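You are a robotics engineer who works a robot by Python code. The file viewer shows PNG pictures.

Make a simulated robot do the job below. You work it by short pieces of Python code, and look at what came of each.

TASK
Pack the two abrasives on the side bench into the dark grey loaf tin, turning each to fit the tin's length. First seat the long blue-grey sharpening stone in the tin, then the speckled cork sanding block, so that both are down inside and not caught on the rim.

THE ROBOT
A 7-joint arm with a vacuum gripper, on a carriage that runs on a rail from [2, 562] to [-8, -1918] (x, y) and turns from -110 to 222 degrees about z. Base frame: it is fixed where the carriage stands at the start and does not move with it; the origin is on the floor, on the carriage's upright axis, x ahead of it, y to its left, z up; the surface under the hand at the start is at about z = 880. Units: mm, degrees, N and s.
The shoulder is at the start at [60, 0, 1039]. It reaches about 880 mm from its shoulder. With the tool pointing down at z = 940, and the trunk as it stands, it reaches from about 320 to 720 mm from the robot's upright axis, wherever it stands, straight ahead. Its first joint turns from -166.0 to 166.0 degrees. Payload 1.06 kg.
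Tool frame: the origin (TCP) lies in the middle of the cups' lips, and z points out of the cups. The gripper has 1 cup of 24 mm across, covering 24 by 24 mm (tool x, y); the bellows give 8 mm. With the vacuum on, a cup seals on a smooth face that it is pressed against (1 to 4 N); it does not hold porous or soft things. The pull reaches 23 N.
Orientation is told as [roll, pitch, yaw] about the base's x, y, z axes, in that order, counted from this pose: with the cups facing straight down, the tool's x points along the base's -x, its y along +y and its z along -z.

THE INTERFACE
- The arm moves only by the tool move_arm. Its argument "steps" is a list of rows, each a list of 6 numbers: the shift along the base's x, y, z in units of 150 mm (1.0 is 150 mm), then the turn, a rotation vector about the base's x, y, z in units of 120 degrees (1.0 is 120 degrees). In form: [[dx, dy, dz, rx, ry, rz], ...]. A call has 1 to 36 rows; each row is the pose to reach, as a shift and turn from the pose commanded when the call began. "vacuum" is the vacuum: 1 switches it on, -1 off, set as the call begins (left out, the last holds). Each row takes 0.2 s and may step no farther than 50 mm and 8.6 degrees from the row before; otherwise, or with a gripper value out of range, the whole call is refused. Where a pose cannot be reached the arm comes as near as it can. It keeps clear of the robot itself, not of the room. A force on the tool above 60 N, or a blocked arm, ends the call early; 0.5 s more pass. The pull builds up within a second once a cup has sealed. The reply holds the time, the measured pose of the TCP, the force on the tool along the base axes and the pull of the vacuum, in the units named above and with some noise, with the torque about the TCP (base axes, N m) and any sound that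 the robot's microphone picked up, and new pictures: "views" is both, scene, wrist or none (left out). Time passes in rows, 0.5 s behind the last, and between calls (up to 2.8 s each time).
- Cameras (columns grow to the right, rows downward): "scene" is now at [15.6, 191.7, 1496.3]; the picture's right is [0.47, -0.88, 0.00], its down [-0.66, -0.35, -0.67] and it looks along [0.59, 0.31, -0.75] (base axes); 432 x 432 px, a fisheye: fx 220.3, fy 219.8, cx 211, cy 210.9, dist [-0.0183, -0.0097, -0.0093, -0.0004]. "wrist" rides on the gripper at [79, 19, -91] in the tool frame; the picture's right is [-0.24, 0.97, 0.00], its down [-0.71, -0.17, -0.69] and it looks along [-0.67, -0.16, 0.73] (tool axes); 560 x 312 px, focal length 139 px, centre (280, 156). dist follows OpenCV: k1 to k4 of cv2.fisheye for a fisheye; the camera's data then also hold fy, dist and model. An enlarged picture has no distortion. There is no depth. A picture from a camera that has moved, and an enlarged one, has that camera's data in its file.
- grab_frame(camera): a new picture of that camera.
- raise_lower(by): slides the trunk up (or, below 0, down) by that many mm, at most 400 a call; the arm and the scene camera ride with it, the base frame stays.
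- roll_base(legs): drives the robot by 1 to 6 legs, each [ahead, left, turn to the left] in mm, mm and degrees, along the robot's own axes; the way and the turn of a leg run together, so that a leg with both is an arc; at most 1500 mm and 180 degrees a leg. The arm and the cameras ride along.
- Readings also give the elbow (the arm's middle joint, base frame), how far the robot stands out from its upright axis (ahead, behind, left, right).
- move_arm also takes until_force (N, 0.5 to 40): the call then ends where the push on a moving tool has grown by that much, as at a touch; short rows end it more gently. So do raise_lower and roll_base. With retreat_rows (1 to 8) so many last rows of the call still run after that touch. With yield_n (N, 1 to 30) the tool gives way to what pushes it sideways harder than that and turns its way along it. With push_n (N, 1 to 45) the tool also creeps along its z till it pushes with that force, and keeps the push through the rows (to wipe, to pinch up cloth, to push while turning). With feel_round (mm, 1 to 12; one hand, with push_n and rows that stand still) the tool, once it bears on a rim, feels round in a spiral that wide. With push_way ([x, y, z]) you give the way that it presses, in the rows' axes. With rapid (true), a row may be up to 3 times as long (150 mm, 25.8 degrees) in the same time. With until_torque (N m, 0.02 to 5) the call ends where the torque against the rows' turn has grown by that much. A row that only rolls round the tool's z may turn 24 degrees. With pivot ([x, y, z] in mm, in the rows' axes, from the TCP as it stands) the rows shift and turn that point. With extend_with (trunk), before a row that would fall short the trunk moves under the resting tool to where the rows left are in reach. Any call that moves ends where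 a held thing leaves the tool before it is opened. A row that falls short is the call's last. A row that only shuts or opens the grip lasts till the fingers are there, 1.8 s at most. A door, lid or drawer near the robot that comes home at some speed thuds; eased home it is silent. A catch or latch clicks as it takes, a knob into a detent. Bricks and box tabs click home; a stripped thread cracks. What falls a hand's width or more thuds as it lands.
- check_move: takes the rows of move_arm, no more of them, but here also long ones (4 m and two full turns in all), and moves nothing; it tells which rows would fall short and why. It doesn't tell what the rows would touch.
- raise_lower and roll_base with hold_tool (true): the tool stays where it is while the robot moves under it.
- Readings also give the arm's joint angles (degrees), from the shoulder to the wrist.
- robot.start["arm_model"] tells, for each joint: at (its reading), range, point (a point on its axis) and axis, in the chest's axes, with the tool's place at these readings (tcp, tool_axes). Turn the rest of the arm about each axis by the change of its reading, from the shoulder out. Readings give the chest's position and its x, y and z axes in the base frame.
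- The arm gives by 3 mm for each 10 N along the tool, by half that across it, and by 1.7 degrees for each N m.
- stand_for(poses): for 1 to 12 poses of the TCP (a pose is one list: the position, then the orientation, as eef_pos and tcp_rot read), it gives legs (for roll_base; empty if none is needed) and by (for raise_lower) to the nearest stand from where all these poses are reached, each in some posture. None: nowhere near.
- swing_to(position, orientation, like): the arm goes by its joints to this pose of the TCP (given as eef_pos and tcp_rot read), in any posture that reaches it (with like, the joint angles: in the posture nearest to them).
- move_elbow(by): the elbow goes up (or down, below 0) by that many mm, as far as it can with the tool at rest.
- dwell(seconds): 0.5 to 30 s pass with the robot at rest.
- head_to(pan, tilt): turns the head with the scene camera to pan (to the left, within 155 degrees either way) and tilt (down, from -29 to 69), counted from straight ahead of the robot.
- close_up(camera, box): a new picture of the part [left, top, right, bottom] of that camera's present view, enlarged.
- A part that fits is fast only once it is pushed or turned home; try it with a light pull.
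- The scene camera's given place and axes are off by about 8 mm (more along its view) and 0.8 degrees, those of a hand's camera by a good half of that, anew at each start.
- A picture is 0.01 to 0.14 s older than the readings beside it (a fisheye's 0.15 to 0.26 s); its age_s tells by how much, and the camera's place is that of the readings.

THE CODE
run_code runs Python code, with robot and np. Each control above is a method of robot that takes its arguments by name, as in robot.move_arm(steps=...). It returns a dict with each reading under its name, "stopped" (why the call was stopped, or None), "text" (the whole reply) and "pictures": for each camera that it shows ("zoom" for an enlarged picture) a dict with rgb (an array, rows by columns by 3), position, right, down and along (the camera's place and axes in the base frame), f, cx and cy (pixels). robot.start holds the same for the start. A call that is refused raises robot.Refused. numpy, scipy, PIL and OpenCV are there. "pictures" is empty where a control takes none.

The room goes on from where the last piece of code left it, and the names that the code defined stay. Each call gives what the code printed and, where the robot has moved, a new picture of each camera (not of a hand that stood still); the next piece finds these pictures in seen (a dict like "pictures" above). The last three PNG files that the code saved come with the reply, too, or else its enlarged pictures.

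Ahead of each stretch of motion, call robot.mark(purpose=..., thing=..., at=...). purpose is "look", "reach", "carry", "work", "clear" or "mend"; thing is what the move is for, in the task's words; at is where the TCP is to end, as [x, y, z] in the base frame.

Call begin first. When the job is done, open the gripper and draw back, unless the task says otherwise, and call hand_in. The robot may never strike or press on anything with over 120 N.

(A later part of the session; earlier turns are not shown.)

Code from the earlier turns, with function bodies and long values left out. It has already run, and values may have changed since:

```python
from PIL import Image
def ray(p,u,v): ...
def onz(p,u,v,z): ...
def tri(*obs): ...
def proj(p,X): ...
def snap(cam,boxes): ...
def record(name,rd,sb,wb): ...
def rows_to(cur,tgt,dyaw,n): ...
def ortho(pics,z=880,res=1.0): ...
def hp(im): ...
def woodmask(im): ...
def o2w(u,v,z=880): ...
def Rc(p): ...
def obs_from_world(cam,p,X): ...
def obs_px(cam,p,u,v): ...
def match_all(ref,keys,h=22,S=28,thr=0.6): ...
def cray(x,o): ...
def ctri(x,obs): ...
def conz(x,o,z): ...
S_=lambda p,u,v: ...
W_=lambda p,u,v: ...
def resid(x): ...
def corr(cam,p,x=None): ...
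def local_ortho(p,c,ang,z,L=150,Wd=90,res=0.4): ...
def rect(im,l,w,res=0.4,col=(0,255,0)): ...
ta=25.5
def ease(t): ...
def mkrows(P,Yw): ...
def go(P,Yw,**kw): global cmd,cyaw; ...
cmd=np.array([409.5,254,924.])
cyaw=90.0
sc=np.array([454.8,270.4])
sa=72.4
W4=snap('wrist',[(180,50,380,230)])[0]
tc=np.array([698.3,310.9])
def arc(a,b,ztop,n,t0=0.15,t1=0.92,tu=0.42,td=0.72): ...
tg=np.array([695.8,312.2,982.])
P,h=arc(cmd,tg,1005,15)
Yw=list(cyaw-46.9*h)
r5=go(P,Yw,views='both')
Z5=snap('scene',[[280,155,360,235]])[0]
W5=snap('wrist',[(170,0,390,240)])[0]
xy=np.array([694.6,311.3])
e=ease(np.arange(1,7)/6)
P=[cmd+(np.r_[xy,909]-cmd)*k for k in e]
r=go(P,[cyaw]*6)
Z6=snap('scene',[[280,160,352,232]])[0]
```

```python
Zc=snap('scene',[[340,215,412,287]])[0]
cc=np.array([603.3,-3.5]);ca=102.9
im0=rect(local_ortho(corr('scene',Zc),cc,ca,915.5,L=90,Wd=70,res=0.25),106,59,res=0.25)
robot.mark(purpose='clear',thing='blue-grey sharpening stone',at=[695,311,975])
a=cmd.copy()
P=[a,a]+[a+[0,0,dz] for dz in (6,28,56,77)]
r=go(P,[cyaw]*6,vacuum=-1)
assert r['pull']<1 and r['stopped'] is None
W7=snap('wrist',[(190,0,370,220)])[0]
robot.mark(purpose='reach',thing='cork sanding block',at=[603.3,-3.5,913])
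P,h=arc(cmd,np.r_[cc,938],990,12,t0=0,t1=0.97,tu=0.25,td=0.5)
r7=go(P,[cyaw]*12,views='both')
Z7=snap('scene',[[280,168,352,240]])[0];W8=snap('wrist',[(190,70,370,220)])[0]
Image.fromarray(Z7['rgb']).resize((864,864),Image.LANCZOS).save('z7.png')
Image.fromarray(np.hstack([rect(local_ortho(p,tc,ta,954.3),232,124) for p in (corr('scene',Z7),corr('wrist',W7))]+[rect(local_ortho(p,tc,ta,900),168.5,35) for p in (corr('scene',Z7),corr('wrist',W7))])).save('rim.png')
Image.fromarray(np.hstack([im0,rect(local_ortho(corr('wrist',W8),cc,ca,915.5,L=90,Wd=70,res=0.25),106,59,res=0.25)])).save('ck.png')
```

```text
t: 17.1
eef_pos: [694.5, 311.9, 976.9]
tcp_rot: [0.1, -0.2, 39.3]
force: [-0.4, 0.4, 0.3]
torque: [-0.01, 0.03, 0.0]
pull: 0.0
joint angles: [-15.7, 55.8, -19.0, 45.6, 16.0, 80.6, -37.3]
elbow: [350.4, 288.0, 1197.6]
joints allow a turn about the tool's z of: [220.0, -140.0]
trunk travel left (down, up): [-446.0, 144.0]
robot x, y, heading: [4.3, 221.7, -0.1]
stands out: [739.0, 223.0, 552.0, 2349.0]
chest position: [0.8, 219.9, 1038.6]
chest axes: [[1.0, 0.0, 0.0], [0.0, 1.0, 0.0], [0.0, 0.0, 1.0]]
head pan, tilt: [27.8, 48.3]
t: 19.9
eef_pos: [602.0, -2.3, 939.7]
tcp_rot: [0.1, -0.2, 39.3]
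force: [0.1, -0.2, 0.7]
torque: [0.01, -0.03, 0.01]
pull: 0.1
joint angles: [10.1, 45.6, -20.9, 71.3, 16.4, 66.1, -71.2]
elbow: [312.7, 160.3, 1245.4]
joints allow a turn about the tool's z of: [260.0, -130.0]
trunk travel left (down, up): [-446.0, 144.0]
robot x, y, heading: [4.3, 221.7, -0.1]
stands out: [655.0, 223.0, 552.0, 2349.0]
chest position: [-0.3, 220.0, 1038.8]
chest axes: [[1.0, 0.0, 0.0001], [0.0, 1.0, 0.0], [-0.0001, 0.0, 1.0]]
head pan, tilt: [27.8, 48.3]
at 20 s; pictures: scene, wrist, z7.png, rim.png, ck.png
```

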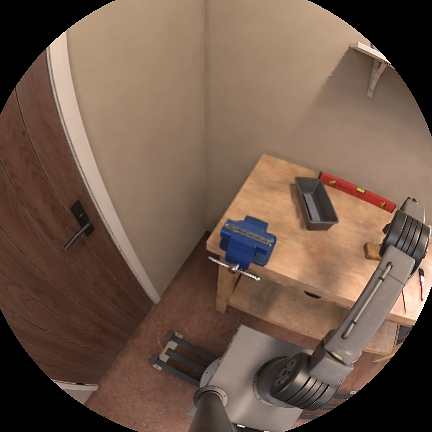

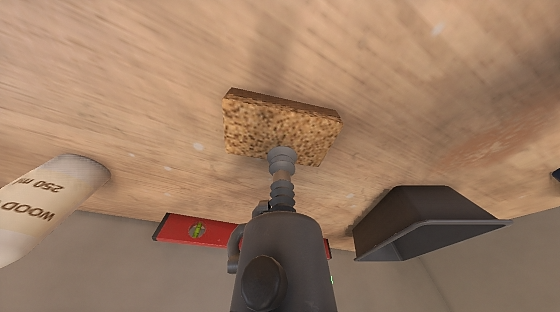

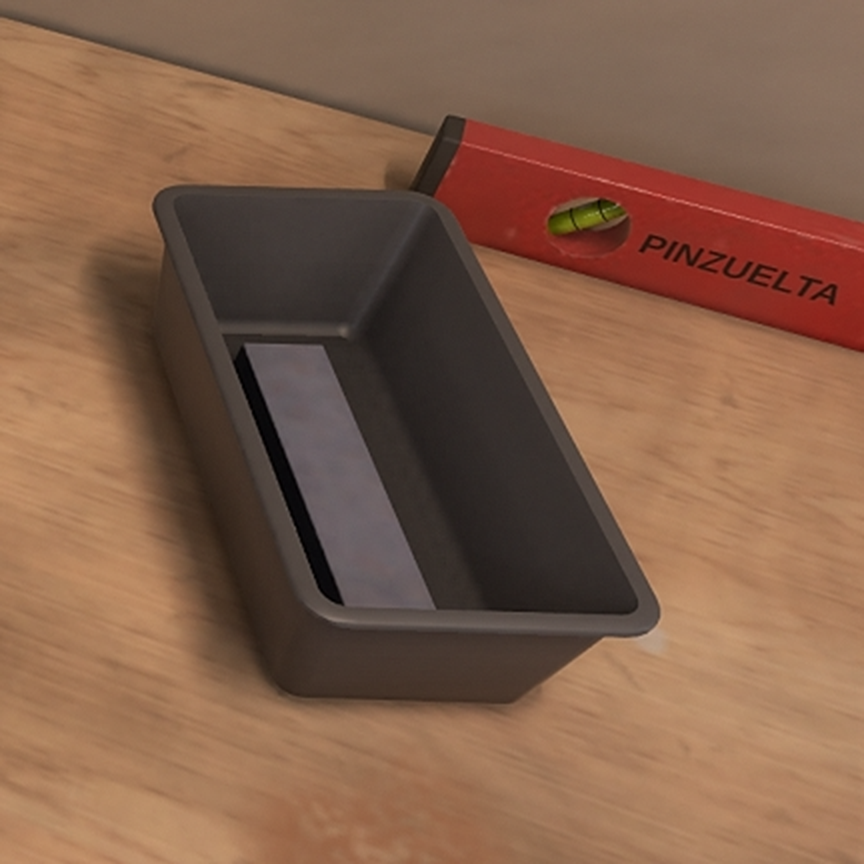

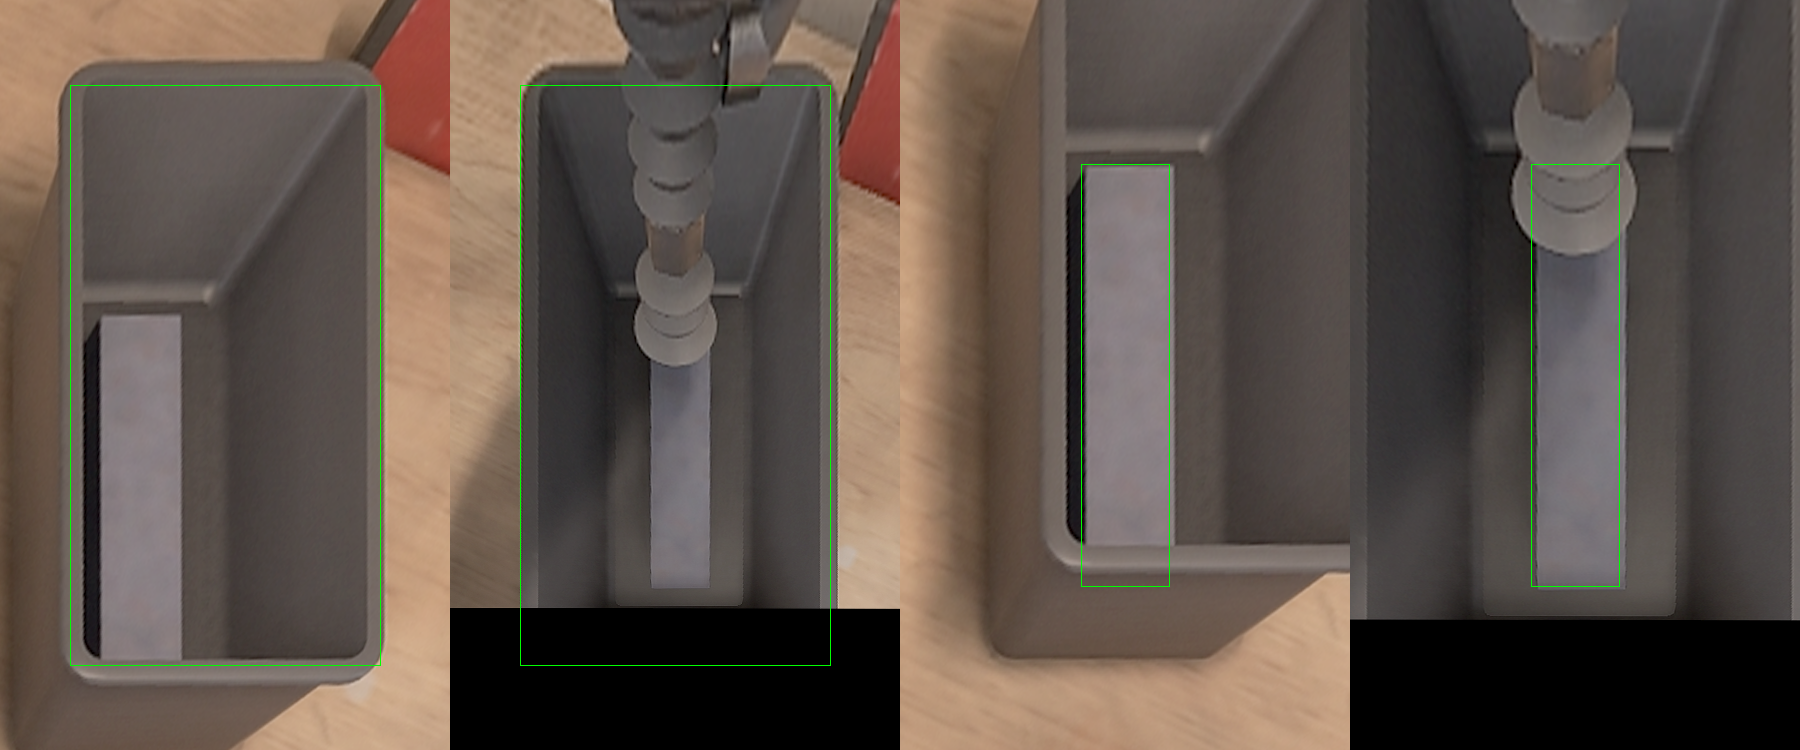

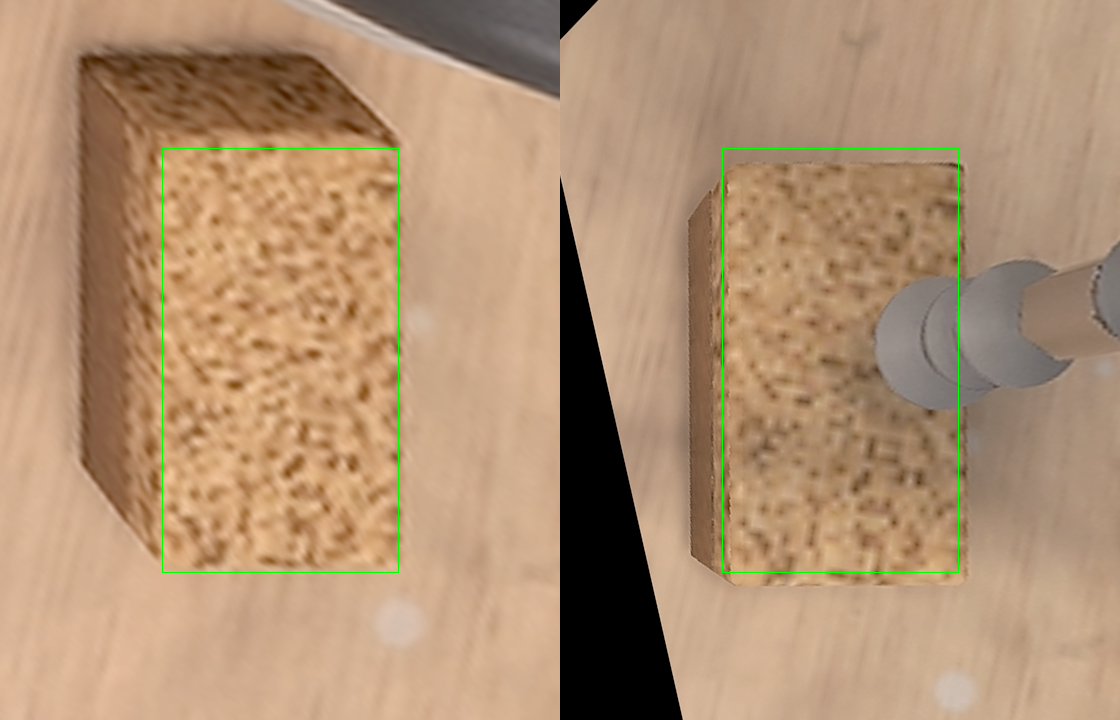

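```python
cc=np.array([605,-5.3])
cmd=np.array([602.5,-2.7,939.3])
robot.mark(purpose='reach',thing='cork sanding block',at=[605,-5.3,913])
zs=[935,930.5,926,922,918.5,915.5,912.5,909.5,906.5,903.5]
P=[np.r_[cmd[:2]+(cc-cmd[:2])*min(1,(i+1)/4),z] for i,z in enumerate(zs)]
r8=go(P,[cyaw]*len(P),vacuum=1,until_force=3.5,views='wrist')
W9=snap('wrist',[(170,70,390,230)])[0]
Image.fromarray(rect(local_ortho(corr('wrist',W9),r8['eef_pos'],ca,915.5,L=90,Wd=70,res=0.25),106,59,res=0.25)).save('ck.png')
```

```text
t: 22.3
eef_pos: [605.6, -5.0, 909.3]
tcp_rot: [-0.2, 0.0, 39.3]
force: [-0.1, 0.0, 0.8]
torque: [0.02, 0.01, -0.01]
pull: 22.8
joint angles: [10.5, 48.1, -20.1, 71.8, 16.6, 62.7, -71.4]
elbow: [325.3, 159.9, 1234.5]
joints allow a turn about the tool's z of: [260.0, -130.0]
trunk travel left (down, up): [-446.0, 144.0]
robot x, y, heading: [4.3, 221.7, -0.1]
stands out: [659.0, 223.0, 552.0, 2349.0]
chest position: [-0.2, 220.0, 1038.8]
chest axes: [[1.0, 0.0, 0.0], [0.0, 1.0, 0.0], [0.0, 0.0, 1.0]]
head pan, tilt: [27.8, 48.3]
stopped in row 10: the force on the tool changed by as much as was asked; the commanded pose now lies on the row's line, as far along as the tool got
at 22 s; pictures: scene, wrist, ck.png
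```

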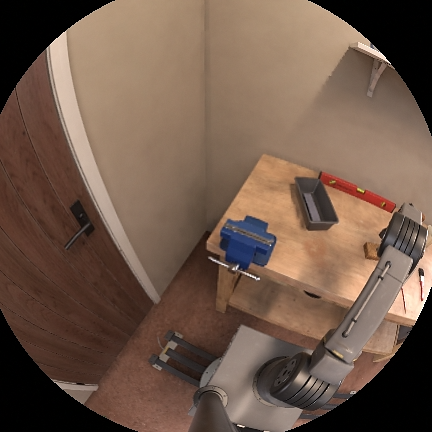

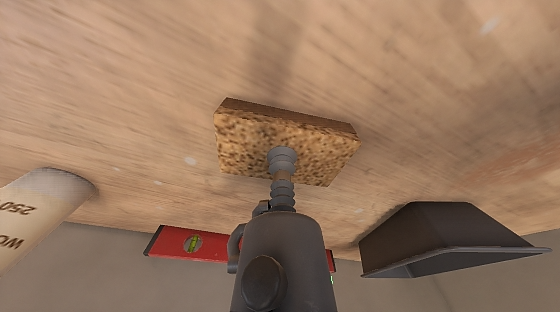

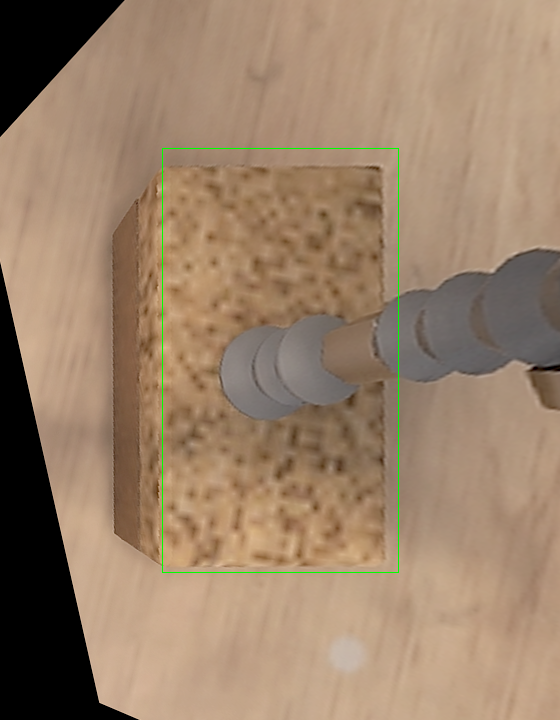

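```python
tg=np.array([698.8,309.3,992.])
P,h=arc(cmd,tg,1015,17,t0=0.1,t1=0.97,tu=0.4,td=0.72);Yw=list(cyaw-77.6*h)
print(abs(np.diff(Yw)).max(),robot.check_move(steps=mkrows(P,Yw))['text'])
robot.mark(purpose='carry',thing='cork sanding block',at=[698.8,309.3,924])
r9=go(P,Yw,views='both')
Z9=snap('scene',[[280,155,360,235]])[0];W10=snap('wrist',[(110,20,450,220)])[0]
Image.fromarray(Z9['rgb']).resize((864,864),Image.LANCZOS).save('z9.png')
pp=(corr('scene',Z9),corr('wrist',W10))
Image.fromarray(np.hstack([rect(local_ortho(p,tc,ta,954.3),232,124) for p in pp]+[rect(local_ortho(p,tg,ta,r9['eef_pos'][2]+1),106,59) for p in pp])).save('rim.png')
```

```text
7.834583785527897 every row is in reach
t: 26.1
eef_pos: [698.6, 308.4, 992.7]
tcp_rot: [0.2, 0.2, -38.3]
force: [-0.2, -0.1, 0.0]
torque: [-0.02, 0.0, 0.01]
pull: 23.2
joint angles: [-18.7, 58.1, -30.7, 41.4, 26.0, 85.0, 37.2]
elbow: [350.8, 297.1, 1189.0]
joints allow a turn about the tool's z of: [140.0, -220.0]
trunk travel left (down, up): [-446.0, 144.0]
robot x, y, heading: [4.3, 221.7, -0.1]
stands out: [743.0, 223.0, 552.0, 2349.0]
chest position: [0.2, 220.5, 1038.4]
chest axes: [[1.0, 0.0, -0.0002], [0.0, 1.0, 0.0], [0.0002, 0.0, 1.0]]
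head pan, tilt: [27.8, 48.3]
at 26 s; pictures: scene, wrist, z9.png, rim.png
```

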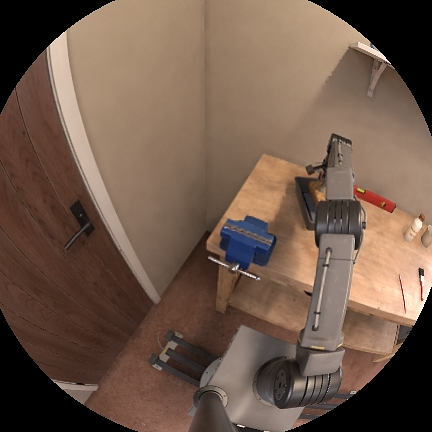

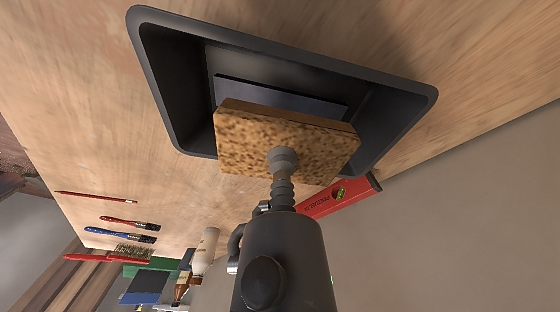

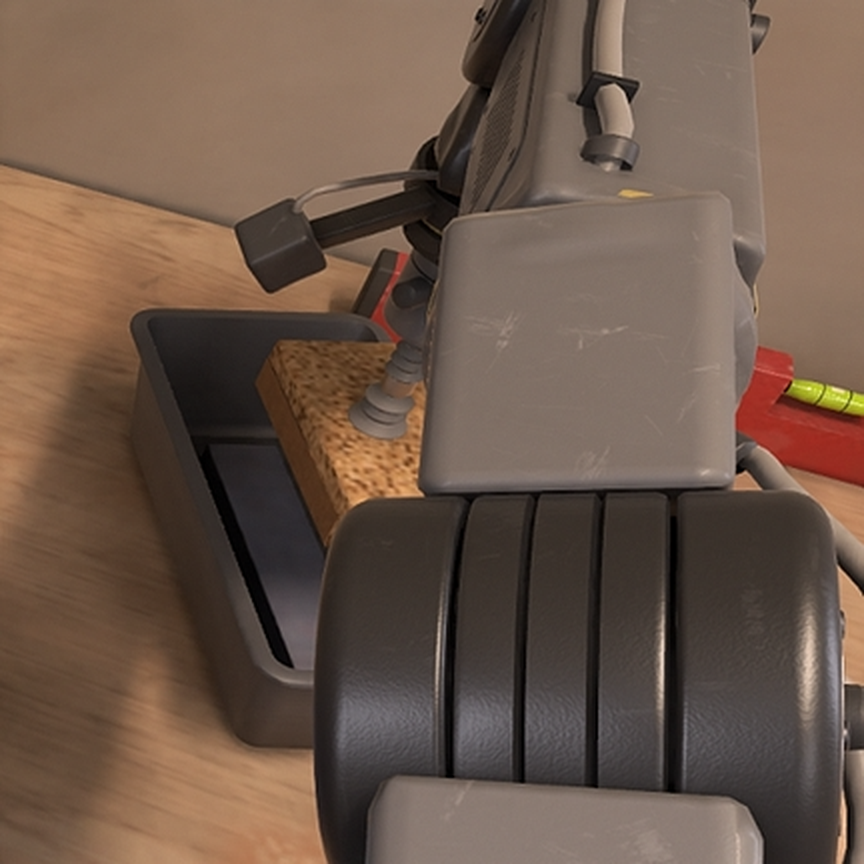

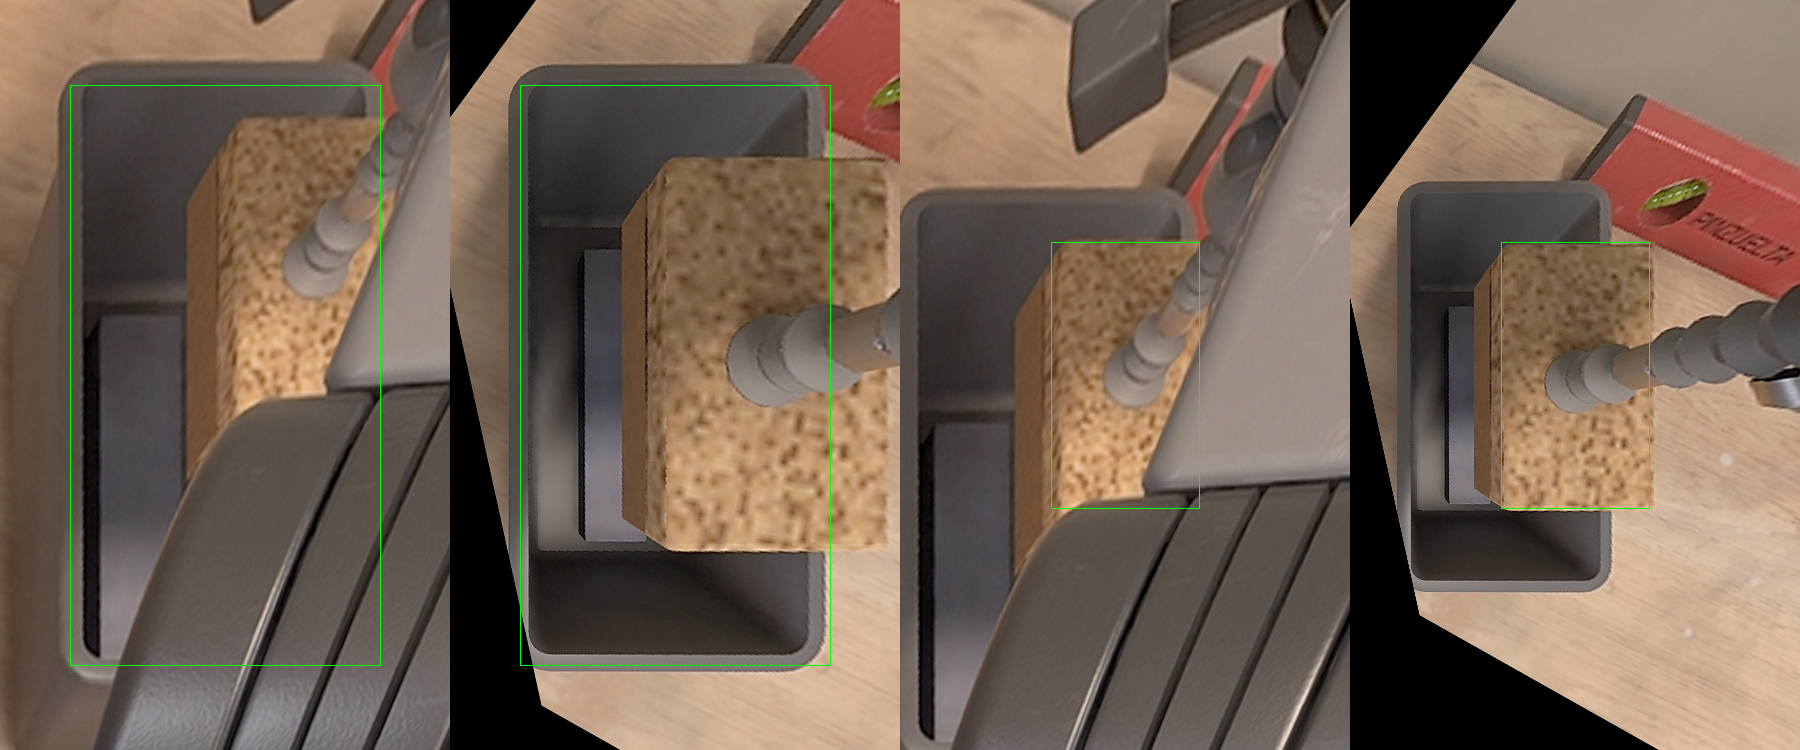

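```python
xy=np.array([698.0,311.4])
e=ease(np.arange(1,6)/5)
r=go([cmd+(np.r_[xy,934]-cmd)*k for k in e],[cyaw]*5)
r10=go([np.r_[xy,z] for z in np.arange(931,912,-3)],[cyaw]*7,until_force=3.5,views='both')
Z10=snap('scene',[[280,160,352,232]])[0]
Image.fromarray(Z10['rgb']).resize((864,864),Image.LANCZOS).save('z10.png')
Image.fromarray(snap('wrist',[(140,40,420,200)])[0]['rgb']).resize((1120,624),Image.LANCZOS).save('w10.png')
```

```text
t: 27.6
eef_pos: [698.6, 309.8, 934.1]
tcp_rot: [0.2, 0.2, -38.3]
force: [0.2, 0.3, 0.3]
torque: [0.01, -0.01, 0.01]
pull: 23.2
joint angles: [-20.0, 59.7, -29.6, 48.3, 26.1, 77.0, 36.0]
elbow: [350.6, 304.8, 1178.2]
joints allow a turn about the tool's z of: [140.0, -220.0]
trunk travel left (down, up): [-446.0, 144.0]
robot x, y, heading: [4.3, 221.7, -0.1]
stands out: [742.0, 223.0, 552.0, 2349.0]
chest position: [0.0, 220.5, 1038.4]
chest axes: [[1.0, 0.0, 0.0], [0.0, 1.0, 0.0], [0.0, 0.0, 1.0]]
head pan, tilt: [27.8, 48.3]
t: 28.9
eef_pos: [699.3, 311.1, 926.3]
tcp_rot: [0.2, 0.2, -38.3]
force: [-0.6, 0.0, -0.7]
torque: [-0.03, -0.01, 0.01]
pull: 22.9
joint angles: [-20.0, 60.0, -29.4, 48.7, 26.1, 76.2, 36.0]
elbow: [351.0, 308.7, 1173.2]
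joints allow a turn about the tool's z of: [140.0, -220.0]
trunk travel left (down, up): [-446.0, 144.0]
robot x, y, heading: [4.3, 221.7, -0.1]
stands out: [742.0, 223.0, 552.0, 2349.0]
chest position: [0.0, 220.5, 1038.4]
chest axes: [[1.0, 0.0, 0.0], [0.0, 1.0, 0.0], [0.0, 0.0, 1.0]]
head pan, tilt: [27.8, 48.3]
stopped in row 4: the force on the tool changed by as much as was asked; the commanded pose now lies on the row's line, as far along as the tool got
at 29 s; pictures: scene, wrist, z10.png, w10.png
```

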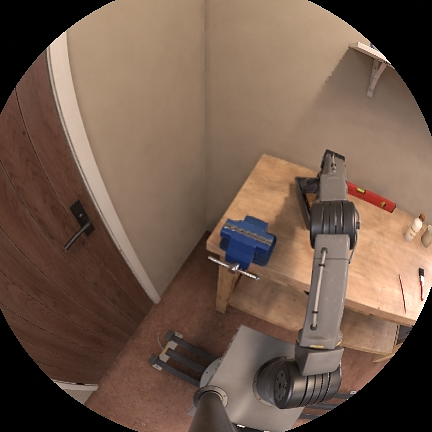

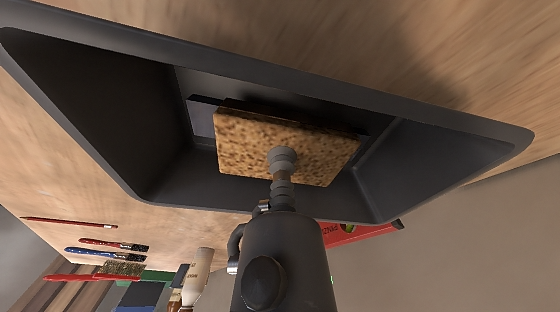

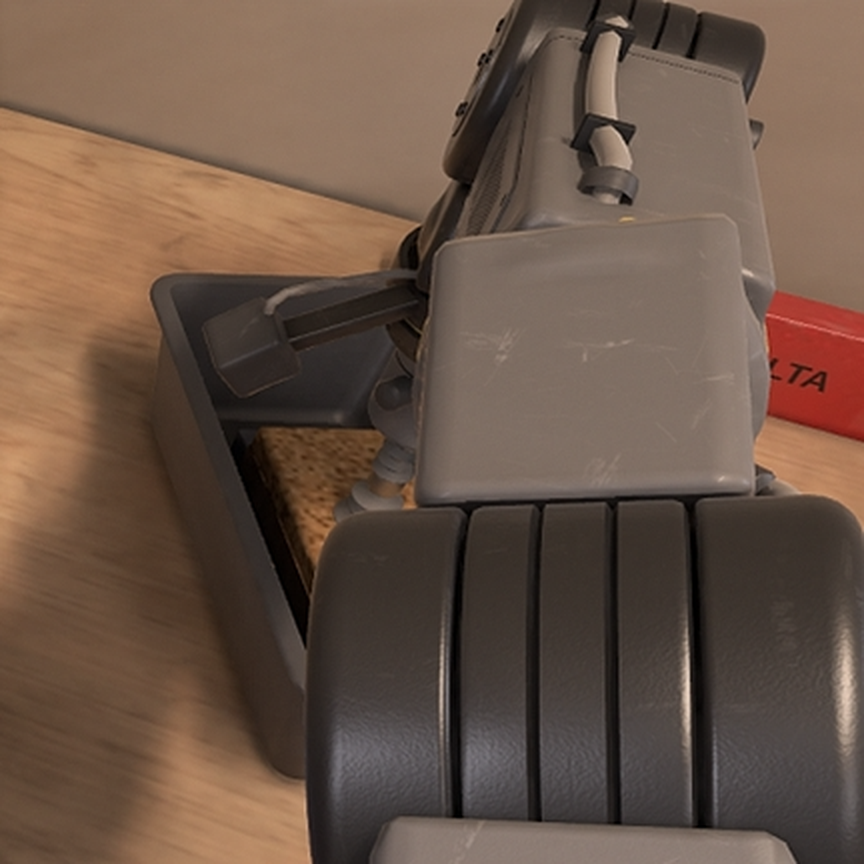

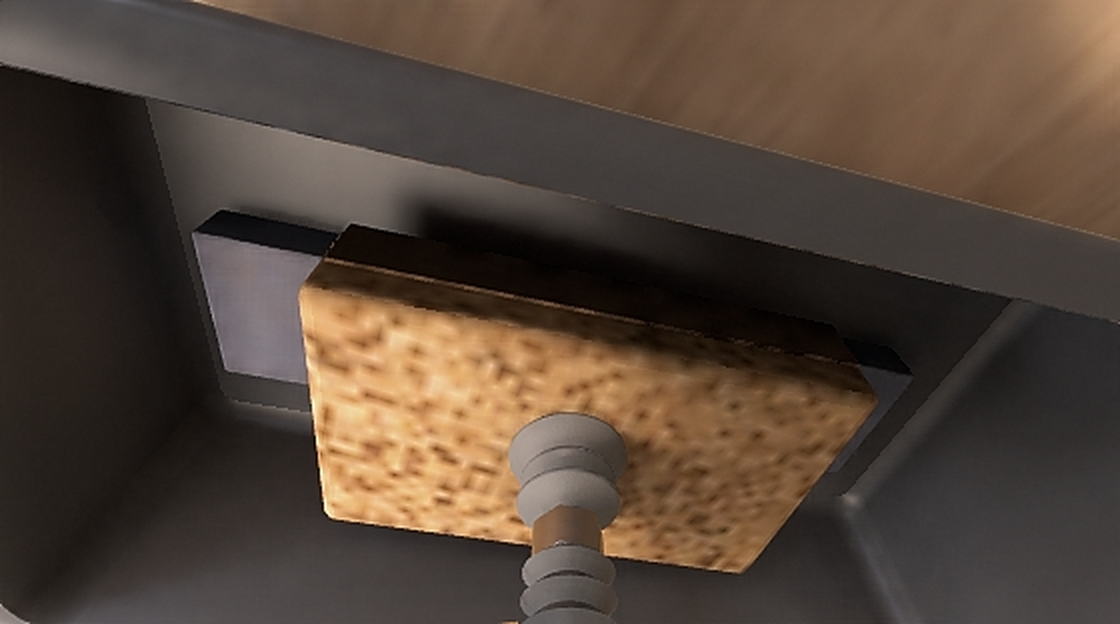

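```python
tg=np.array([610,200,1090.])
robot.mark(purpose='clear',thing='cork sanding block',at=list(tg))
a=cmd.copy();n=10;t=np.arange(1,n+1)/n
h=ease(np.clip((t-0.35)/0.65,0,1))
P=[a,a]+[np.r_[a[:2]+(tg[:2]-a[:2])*k,a[2]+(tg[2]-a[2])*e_] for k,e_ in zip(h,ease(t))]
r11=go(P,[cyaw]*len(P),vacuum=-1,views='both')
Z11=snap('scene',[[280,168,352,240]])[0];W11=snap('wrist',[(290,20,480,160)])[0]
Image.fromarray(Z11['rgb']).resize((864,864),Image.LANCZOS).save('z11.png')
Image.fromarray(W11['rgb']).resize((1120,624),Image.LANCZOS).save('w11.png')
pp=(corr('scene',Z11),corr('wrist',W11))
Image.fromarray(np.hstack([rect(local_ortho(p,tc,ta,954.3),232,124) for p in pp]+[rect(local_ortho(p,tc,ta,928),106,59) for p in pp])).save('rim.png')
```

```text
t: 32.1
eef_pos: [607.9, 199.7, 1091.1]
tcp_rot: [0.2, 0.1, -38.3]
force: [-0.7, -0.2, -0.2]
torque: [0.04, 0.01, -0.02]
pull: 0.0
joint angles: [-18.2, 33.5, -33.6, 68.7, 18.2, 82.7, 25.1]
elbow: [265.7, 266.0, 1299.5]
joints allow a turn about the tool's z of: [160.0, -210.0]
trunk travel left (down, up): [-446.0, 144.0]
robot x, y, heading: [4.3, 221.7, -0.1]
stands out: [653.0, 223.0, 552.0, 2349.0]
chest position: [0.0, 220.5, 1038.4]
chest axes: [[1.0, 0.0, 0.0], [0.0, 1.0, 0.0], [0.0, 0.0, 1.0]]
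head pan, tilt: [27.8, 48.3]
at 32 s; pictures: scene, wrist, z11.png, w11.png, rim.png
```

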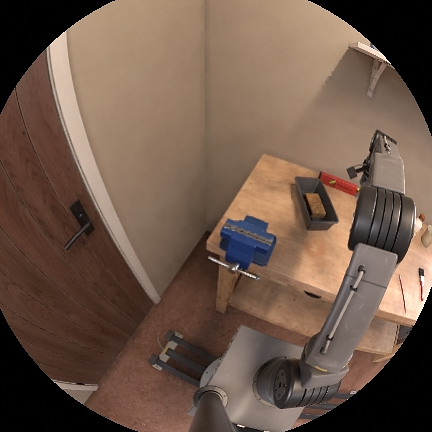

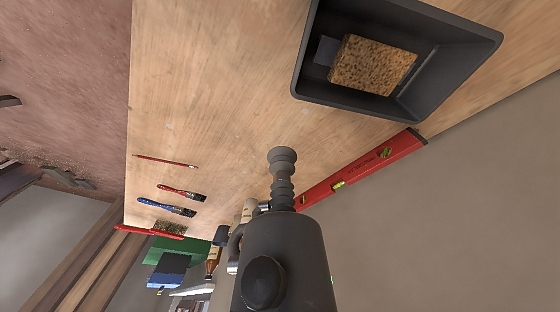

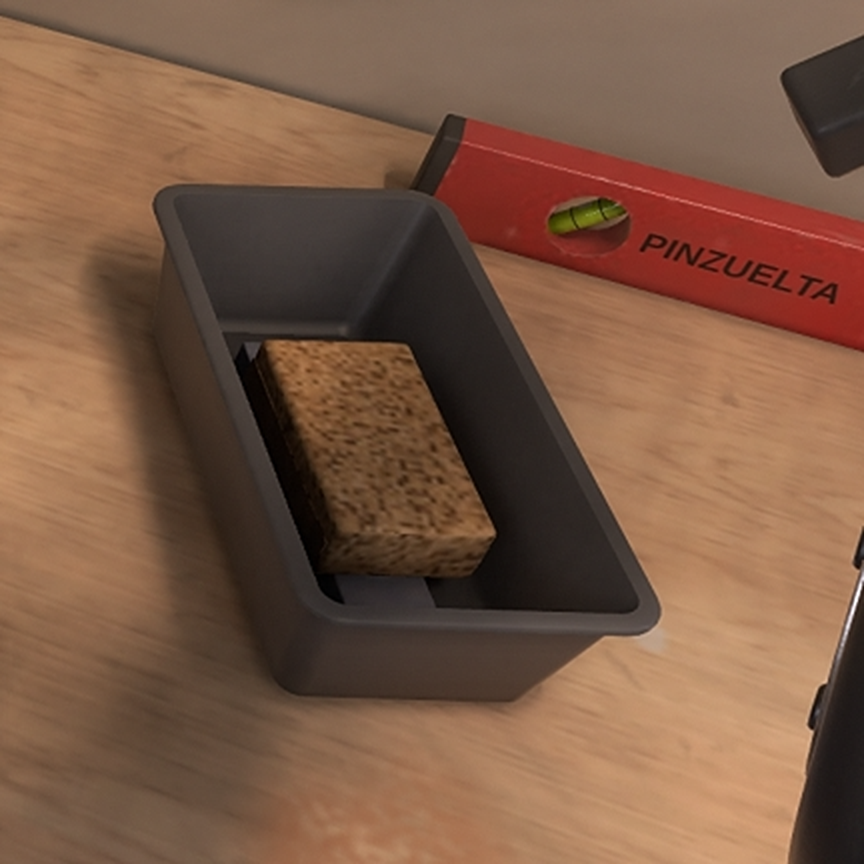

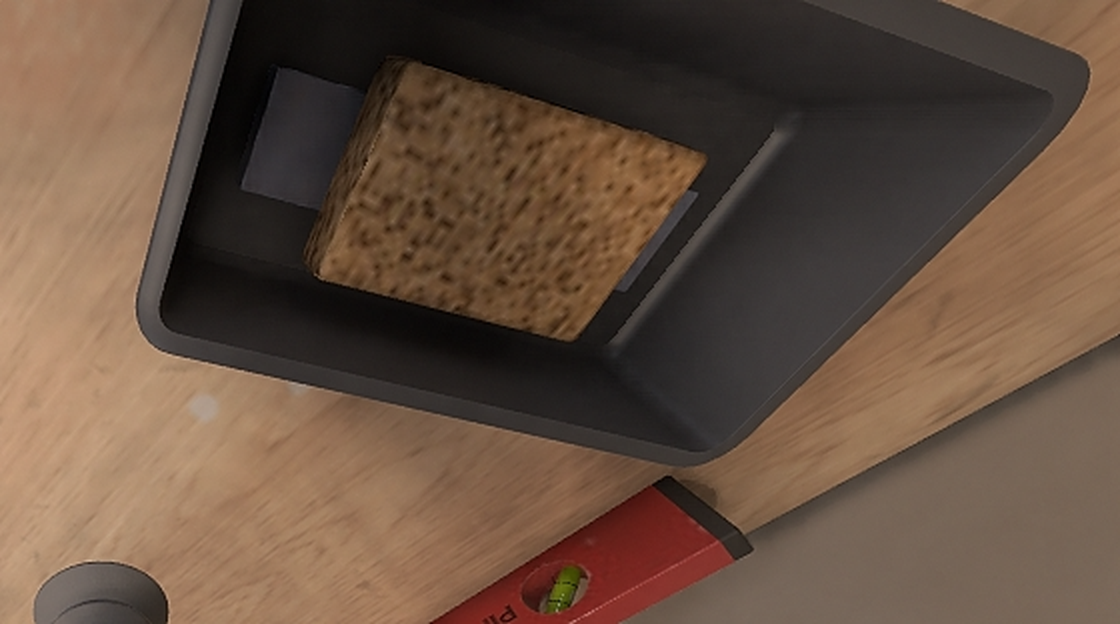

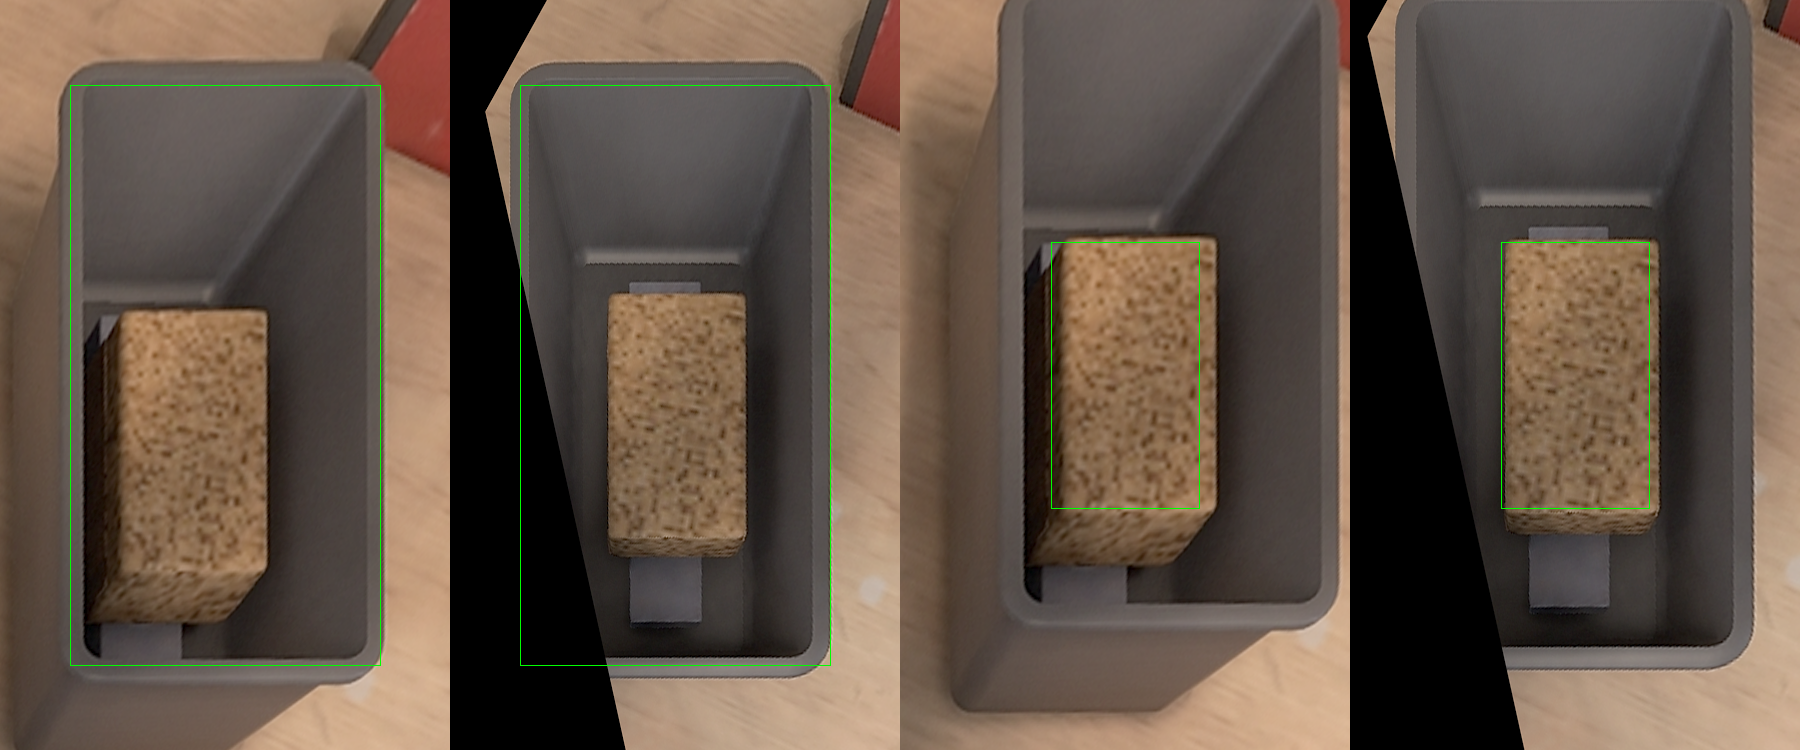

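Request:
hand_in()

```text
Handed in.
```

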